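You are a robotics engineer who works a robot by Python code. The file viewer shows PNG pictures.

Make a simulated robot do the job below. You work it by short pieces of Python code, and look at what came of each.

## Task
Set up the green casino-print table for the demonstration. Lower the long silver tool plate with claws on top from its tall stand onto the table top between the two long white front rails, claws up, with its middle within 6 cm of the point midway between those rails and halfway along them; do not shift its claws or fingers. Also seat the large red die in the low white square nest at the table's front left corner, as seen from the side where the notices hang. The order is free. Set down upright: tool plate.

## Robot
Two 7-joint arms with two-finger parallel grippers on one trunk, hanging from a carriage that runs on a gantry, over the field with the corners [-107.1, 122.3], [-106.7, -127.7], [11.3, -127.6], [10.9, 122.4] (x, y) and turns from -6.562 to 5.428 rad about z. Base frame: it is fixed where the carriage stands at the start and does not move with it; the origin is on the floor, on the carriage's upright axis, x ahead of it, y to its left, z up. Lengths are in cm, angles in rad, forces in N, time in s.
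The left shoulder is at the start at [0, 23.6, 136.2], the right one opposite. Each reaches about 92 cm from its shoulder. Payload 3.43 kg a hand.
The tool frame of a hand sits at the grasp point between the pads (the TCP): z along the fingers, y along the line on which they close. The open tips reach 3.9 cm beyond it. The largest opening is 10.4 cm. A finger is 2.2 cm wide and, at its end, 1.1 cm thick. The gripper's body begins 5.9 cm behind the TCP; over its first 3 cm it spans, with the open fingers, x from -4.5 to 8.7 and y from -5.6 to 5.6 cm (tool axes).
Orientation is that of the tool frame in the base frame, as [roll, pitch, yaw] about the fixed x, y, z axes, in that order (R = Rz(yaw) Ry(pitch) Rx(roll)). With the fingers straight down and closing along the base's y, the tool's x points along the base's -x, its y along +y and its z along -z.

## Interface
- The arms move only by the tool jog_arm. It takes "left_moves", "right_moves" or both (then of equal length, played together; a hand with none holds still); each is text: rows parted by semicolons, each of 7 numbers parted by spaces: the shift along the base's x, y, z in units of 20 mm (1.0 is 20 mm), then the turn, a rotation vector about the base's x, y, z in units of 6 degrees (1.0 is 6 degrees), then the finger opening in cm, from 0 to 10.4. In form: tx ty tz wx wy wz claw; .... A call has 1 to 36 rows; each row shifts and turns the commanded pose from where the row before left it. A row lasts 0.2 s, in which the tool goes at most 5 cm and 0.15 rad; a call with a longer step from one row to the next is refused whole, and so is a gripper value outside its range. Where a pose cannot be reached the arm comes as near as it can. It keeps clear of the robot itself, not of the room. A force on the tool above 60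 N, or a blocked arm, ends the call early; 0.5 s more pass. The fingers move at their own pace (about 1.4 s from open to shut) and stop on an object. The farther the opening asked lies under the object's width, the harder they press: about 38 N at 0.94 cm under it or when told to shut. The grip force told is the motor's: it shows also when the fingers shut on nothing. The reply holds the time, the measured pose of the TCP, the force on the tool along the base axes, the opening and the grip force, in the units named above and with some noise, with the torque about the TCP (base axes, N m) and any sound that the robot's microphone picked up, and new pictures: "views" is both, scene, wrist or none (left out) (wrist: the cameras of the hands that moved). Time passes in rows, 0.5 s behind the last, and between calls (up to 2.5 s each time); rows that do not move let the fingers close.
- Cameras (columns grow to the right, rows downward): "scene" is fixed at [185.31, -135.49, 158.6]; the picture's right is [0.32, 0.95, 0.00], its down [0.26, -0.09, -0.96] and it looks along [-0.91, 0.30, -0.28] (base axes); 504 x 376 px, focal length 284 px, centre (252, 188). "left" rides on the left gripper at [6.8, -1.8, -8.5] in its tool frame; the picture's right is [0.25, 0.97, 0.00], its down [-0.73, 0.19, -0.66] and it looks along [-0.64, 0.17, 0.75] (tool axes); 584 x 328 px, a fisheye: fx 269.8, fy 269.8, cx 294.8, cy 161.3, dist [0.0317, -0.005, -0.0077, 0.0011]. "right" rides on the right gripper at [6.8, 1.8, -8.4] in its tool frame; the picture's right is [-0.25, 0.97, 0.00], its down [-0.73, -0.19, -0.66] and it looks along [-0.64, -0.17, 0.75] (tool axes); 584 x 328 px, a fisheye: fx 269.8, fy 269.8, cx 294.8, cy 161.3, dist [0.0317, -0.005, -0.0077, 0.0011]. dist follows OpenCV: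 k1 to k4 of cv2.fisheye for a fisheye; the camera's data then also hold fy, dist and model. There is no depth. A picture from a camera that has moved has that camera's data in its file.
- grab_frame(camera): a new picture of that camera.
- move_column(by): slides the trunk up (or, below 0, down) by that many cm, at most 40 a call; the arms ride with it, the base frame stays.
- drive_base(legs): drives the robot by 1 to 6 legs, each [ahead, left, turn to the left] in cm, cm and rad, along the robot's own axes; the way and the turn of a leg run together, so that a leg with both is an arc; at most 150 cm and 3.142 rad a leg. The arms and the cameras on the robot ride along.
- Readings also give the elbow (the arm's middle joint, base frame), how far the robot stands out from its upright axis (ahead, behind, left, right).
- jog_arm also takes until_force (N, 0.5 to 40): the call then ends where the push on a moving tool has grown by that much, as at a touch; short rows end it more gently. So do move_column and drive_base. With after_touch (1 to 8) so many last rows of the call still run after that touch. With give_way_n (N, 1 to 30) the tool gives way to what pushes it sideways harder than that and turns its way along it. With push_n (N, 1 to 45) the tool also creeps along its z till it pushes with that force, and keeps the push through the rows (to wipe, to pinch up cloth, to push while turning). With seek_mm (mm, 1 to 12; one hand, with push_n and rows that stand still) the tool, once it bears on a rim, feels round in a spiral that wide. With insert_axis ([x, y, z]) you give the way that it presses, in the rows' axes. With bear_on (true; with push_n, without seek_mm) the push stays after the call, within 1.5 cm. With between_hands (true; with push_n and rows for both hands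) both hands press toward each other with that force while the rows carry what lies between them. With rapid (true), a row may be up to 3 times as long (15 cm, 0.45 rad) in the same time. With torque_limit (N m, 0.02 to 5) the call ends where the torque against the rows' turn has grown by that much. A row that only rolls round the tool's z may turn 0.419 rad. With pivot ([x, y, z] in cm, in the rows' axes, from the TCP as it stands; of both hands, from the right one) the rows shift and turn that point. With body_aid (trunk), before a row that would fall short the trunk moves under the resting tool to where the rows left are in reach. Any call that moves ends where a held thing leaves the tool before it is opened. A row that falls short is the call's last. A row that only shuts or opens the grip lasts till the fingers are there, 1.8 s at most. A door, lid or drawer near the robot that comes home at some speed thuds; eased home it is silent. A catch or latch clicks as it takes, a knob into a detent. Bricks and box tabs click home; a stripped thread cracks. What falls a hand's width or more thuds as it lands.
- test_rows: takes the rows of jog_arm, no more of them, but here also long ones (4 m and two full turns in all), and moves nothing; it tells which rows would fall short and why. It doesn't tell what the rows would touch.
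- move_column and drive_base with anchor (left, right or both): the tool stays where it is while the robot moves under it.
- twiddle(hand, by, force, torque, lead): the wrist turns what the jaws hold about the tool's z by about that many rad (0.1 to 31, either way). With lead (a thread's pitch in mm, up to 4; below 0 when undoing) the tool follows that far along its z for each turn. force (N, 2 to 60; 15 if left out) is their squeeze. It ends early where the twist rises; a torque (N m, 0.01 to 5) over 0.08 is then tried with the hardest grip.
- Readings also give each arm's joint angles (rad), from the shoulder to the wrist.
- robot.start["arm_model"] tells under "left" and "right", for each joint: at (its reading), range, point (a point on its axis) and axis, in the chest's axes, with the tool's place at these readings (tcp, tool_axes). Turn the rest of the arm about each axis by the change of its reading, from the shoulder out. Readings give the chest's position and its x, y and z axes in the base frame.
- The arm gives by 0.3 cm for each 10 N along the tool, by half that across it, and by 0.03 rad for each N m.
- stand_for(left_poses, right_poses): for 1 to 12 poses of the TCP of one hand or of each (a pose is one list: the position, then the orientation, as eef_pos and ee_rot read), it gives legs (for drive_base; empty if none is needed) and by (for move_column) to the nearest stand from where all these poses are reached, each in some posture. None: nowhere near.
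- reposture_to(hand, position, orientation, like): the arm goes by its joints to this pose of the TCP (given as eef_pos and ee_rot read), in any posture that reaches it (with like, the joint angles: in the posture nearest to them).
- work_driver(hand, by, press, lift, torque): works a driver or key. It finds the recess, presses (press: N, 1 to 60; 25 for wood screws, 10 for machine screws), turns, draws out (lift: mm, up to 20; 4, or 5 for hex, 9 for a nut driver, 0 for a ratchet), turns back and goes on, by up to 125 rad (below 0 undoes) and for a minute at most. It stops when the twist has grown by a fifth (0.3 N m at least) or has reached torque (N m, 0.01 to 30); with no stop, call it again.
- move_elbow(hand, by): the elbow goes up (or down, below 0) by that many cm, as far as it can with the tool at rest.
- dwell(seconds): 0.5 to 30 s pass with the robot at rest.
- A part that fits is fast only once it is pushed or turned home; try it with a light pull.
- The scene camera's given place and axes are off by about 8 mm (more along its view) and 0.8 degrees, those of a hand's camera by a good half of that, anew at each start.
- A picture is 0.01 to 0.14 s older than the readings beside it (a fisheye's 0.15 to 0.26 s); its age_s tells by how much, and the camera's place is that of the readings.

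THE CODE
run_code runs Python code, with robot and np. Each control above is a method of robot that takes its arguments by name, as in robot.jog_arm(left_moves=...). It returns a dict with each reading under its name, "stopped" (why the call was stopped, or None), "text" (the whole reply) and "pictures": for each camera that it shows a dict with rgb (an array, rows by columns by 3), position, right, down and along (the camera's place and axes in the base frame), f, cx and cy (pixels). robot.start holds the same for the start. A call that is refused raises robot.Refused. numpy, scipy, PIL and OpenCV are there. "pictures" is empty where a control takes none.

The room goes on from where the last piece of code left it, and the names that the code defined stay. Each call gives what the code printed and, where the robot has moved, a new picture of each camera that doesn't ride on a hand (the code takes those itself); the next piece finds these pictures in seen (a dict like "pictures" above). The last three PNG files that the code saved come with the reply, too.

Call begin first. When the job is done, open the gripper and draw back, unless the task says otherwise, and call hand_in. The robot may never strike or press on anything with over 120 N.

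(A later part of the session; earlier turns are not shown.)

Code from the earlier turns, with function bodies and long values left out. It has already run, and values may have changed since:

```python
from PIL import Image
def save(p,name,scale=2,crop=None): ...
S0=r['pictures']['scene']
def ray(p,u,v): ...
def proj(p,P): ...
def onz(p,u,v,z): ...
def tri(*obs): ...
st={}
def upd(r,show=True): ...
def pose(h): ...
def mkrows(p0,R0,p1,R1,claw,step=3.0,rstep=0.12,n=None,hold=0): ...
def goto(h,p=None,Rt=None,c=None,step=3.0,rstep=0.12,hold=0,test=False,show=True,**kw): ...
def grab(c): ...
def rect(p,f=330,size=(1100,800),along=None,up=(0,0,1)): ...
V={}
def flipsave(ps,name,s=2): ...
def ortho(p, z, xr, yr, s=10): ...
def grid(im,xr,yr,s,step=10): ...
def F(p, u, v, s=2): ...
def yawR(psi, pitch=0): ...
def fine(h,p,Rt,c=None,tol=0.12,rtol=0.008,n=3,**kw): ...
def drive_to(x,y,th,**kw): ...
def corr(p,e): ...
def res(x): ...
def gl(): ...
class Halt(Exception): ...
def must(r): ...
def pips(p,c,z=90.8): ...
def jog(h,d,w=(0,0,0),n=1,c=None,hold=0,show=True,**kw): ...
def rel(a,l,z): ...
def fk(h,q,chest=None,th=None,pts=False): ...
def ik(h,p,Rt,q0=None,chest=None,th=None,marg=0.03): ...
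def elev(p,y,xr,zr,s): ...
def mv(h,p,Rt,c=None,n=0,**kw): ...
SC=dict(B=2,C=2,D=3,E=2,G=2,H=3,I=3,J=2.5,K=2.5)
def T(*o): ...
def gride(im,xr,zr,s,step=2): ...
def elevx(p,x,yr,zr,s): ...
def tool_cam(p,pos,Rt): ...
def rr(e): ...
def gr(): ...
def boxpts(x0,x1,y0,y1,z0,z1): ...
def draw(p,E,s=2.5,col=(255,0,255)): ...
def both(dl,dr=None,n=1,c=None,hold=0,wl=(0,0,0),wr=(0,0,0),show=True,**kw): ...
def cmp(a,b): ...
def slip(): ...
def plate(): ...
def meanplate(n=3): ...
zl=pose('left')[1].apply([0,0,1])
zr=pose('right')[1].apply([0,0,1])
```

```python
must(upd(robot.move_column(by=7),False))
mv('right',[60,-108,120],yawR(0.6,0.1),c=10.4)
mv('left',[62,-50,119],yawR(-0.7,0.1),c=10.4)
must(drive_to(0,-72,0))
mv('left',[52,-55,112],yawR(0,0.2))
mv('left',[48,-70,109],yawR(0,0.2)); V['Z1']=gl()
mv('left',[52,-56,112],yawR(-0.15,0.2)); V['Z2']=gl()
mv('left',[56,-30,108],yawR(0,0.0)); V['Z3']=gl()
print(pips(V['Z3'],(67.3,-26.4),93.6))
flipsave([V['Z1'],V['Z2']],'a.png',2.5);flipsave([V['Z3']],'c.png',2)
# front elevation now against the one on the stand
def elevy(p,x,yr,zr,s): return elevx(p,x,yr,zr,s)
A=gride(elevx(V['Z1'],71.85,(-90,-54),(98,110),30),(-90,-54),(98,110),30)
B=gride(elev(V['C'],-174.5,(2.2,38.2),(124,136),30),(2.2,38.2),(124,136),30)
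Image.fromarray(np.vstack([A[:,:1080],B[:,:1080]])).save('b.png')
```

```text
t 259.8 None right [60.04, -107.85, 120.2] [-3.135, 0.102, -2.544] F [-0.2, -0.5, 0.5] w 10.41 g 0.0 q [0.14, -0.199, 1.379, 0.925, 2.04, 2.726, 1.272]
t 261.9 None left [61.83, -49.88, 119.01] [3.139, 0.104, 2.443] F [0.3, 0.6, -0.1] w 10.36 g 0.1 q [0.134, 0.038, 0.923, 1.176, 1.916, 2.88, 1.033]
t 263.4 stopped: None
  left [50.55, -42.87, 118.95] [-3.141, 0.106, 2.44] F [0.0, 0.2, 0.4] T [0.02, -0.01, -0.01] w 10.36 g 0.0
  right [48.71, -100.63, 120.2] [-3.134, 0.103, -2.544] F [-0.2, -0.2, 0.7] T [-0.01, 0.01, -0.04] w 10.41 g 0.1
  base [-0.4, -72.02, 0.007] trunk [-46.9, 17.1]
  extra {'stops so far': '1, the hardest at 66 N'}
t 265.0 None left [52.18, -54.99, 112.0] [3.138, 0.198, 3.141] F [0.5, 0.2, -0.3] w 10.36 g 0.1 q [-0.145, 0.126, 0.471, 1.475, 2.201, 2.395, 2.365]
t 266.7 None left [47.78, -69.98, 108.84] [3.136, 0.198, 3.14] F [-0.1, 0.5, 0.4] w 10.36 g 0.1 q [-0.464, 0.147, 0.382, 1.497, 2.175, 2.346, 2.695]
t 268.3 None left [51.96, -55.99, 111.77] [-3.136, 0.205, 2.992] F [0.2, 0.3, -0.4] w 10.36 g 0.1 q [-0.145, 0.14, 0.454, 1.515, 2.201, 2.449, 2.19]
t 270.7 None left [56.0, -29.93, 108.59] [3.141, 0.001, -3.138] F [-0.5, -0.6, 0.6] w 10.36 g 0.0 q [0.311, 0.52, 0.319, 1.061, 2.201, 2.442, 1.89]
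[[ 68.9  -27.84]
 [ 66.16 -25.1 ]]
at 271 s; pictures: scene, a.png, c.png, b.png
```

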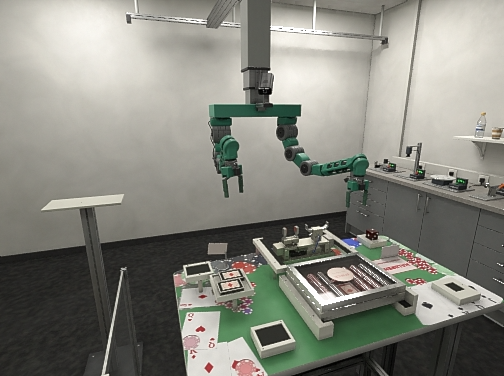

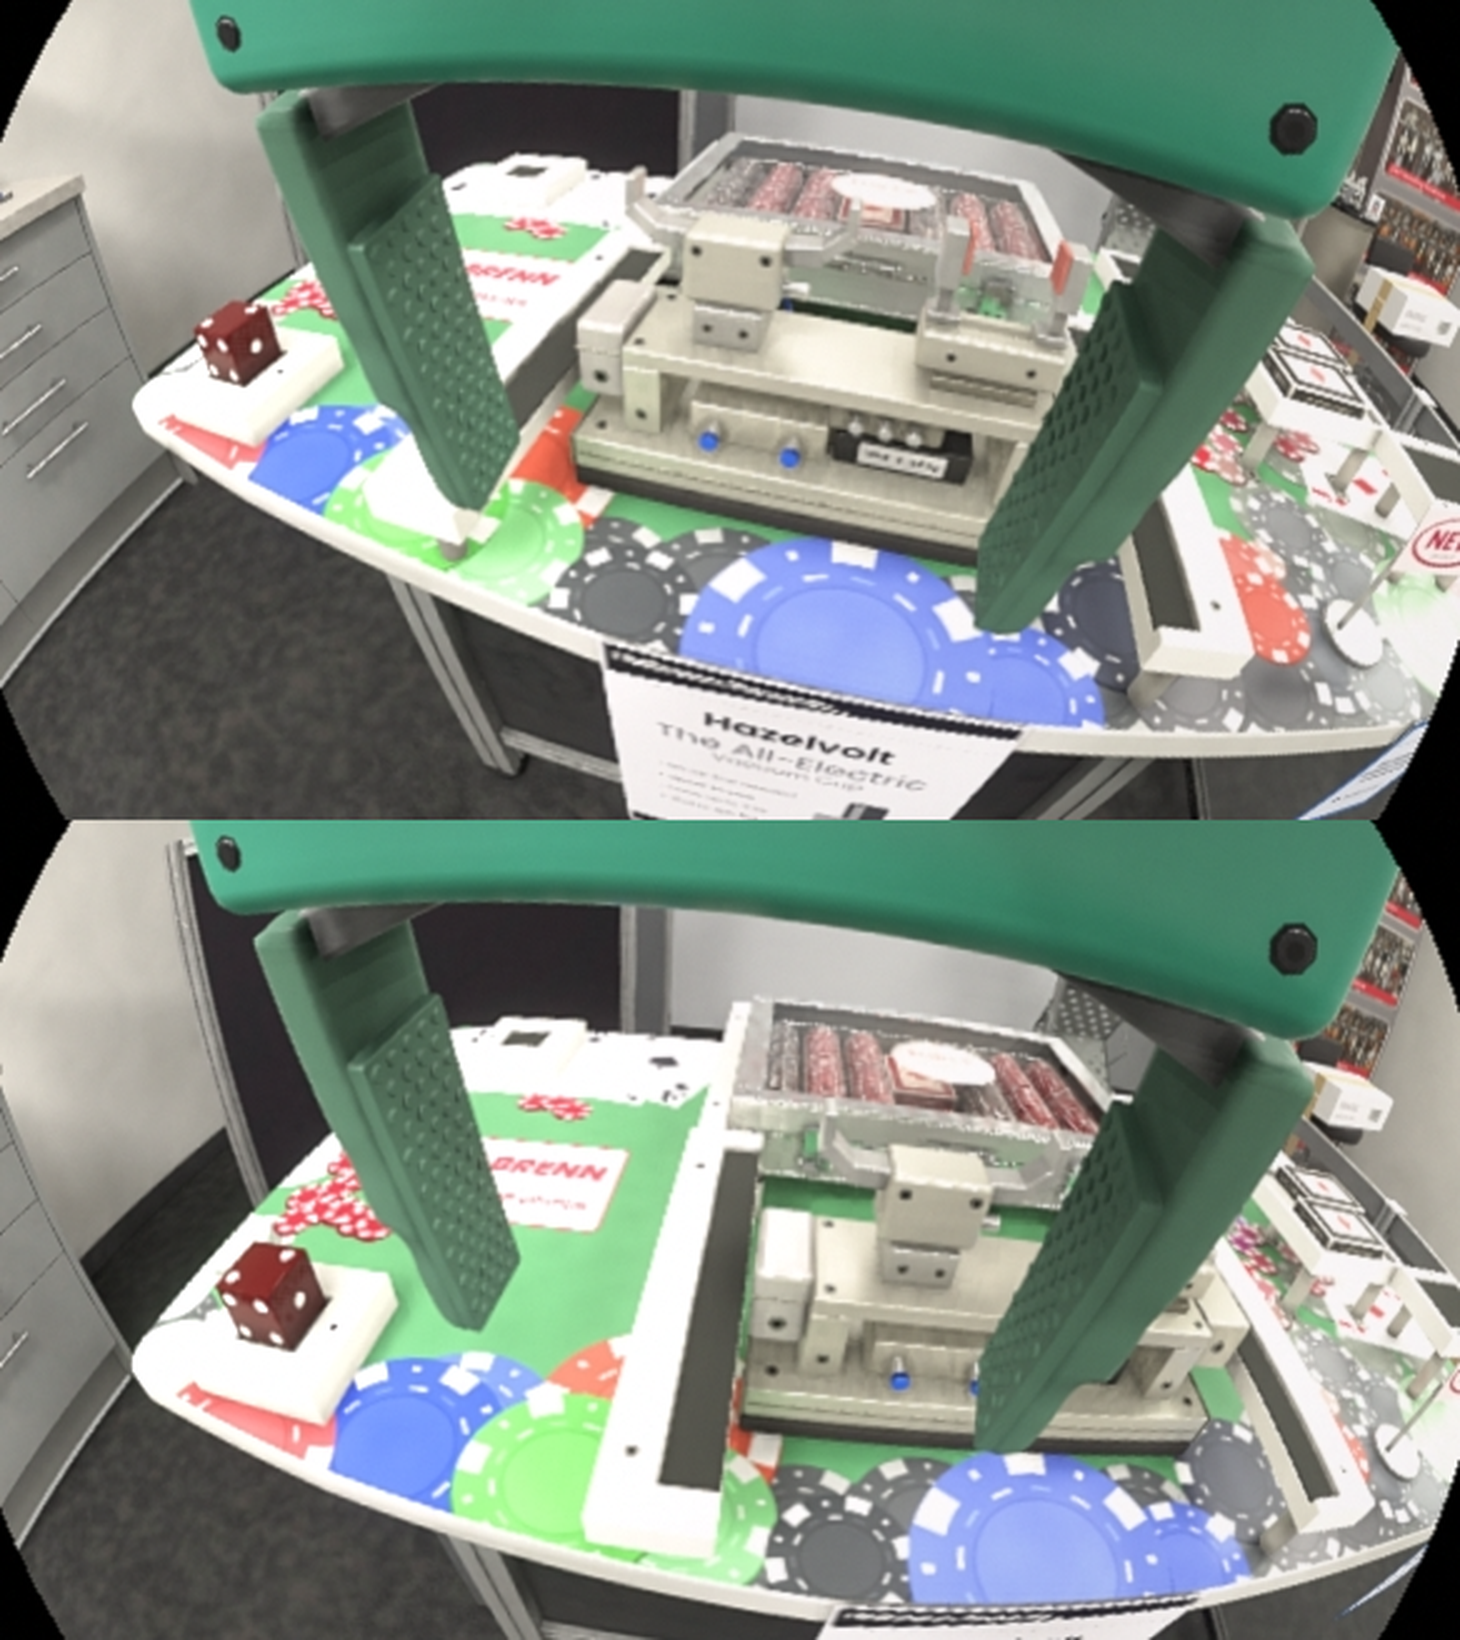

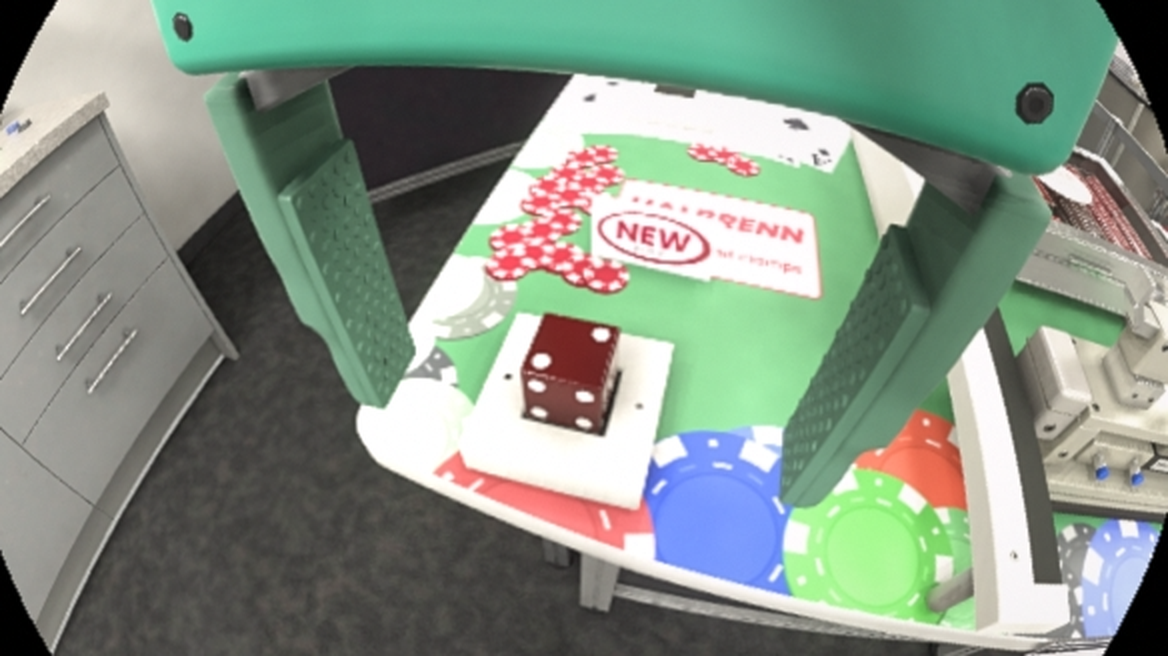

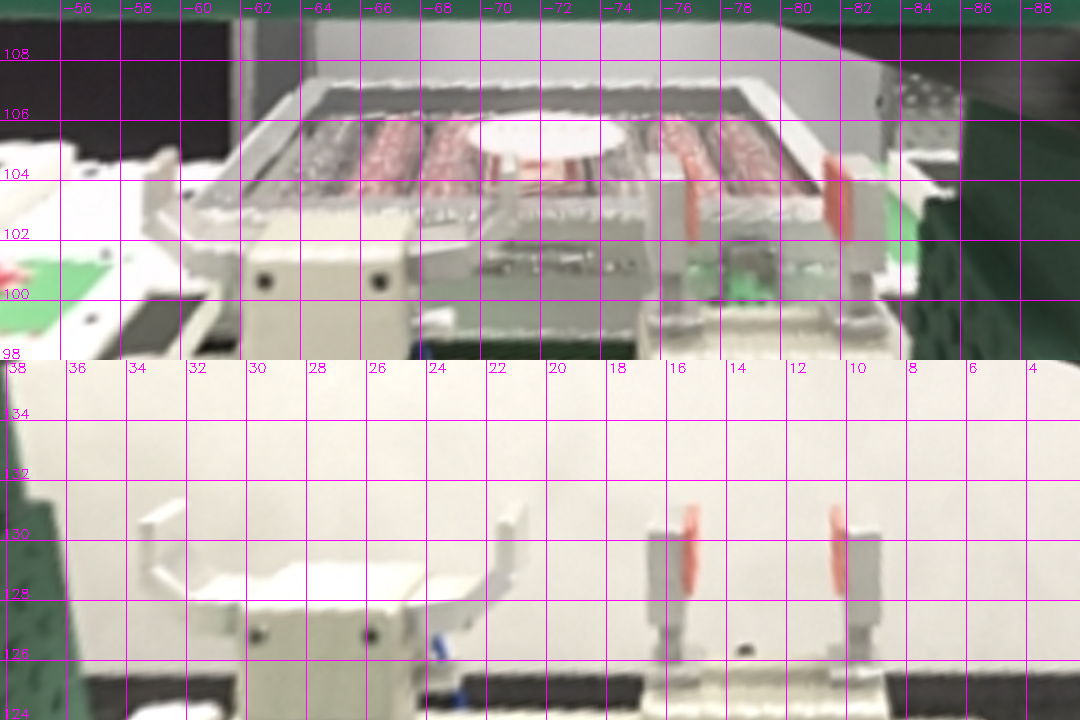

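```python
SC['Z1']=SC['Z2']=2.5
b1=T(('Z1',708,441),('Z2',900,1380-820));s1=T(('Z1',601,374),('Z2',777,1322-820));s2=T(('Z1',639,342),('Z2',829,1286-820))
print(b1,s1,s2)
# on the stand: blue1 (26.8,-169.9,117.7), lblk (33.89,-171.12,119.53), deckFL (31.51,-171.71,122.08); middle (20.45,-174.55)
for P,Q in((b1[0],(26.8,-169.9,117.7)),(s1[0],(33.89,-171.12,119.53)),(s2[0],(31.51,-171.71,122.08))):
    print('middle',P[0]+(Q[1]+174.55),P[1]-(Q[0]-20.45),'drop',Q[2]-P[2])
mv('left',[48,-40,118],yawR(0,0.1))
must(upd(robot.move_column(by=8),False))
must(upd(robot.drive_base(legs=[[-25,0,0]])))
upd(robot.dwell(seconds=2),False)
S1=grab('scene')
Image.fromarray(np.vstack([S0['rgb'][215:376,160:504],S1['rgb'][215:376,160:504]])).resize((1376,1288),Image.LANCZOS).save('a.png')
```

```text
(array([ 67.21, -65.09,  91.4 ]), array([0.05, 0.05])) (array([ 68.84, -58.08,  93.32]), array([0.1, 0.1])) (array([ 69.16, -60.43,  95.86]), array([0.01, 0.01]))
middle 71.85984842189193 -71.44010411658775 drop 26.304092327689474
middle 72.26606865702921 -71.51595043964578 drop 26.209519716987415
middle 71.99700728645033 -71.49104119273238 drop 26.22102623643039
t 272.5 None left [48.29, -40.28, 117.95] [3.141, 0.101, 3.141] F [-0.7, 1.0, 0.0] w 10.36 g 0.1 q [0.169, -0.044, 0.892, 1.316, 1.85, 2.88, 1.665]
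t 275.9 stopped: None
  left [23.69, -40.14, 125.95] [-3.14, 0.099, -3.14] F [-0.8, -0.2, 0.5] T [-0.04, -0.01, -0.02] w 10.36 g 0.1
  right [24.25, -100.7, 128.21] [-3.136, 0.102, -2.543] F [0.4, -0.3, 0.6] T [0.02, -0.02, 0.02] w 10.41 g 0.0
  base [-25.0, -72.12, 0.006] trunk [-54.3, 9.7]
  extra {'stops so far': '1, the hardest at 66 N'}
at 278 s; pictures: scene, a.png
```

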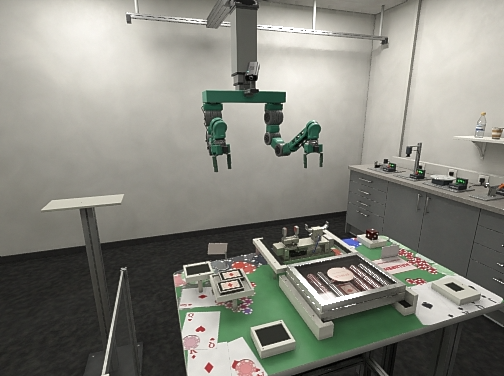

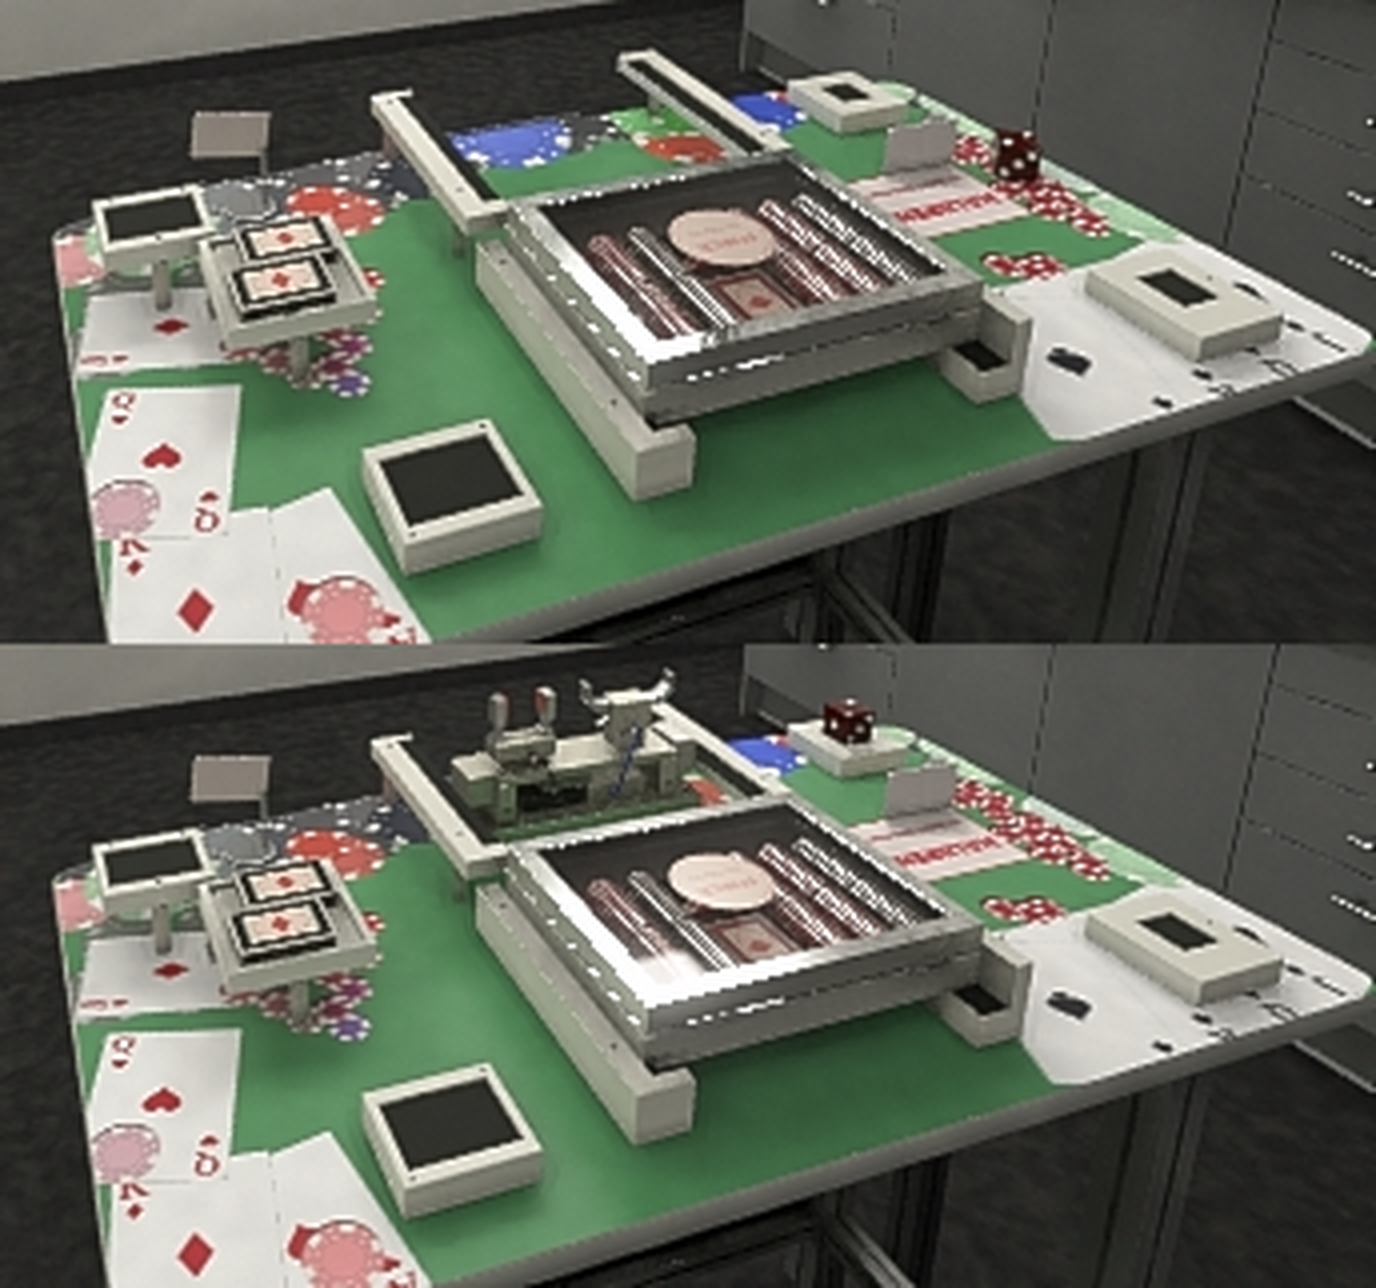

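Request:
hand_in()

```text
Handed in.
```

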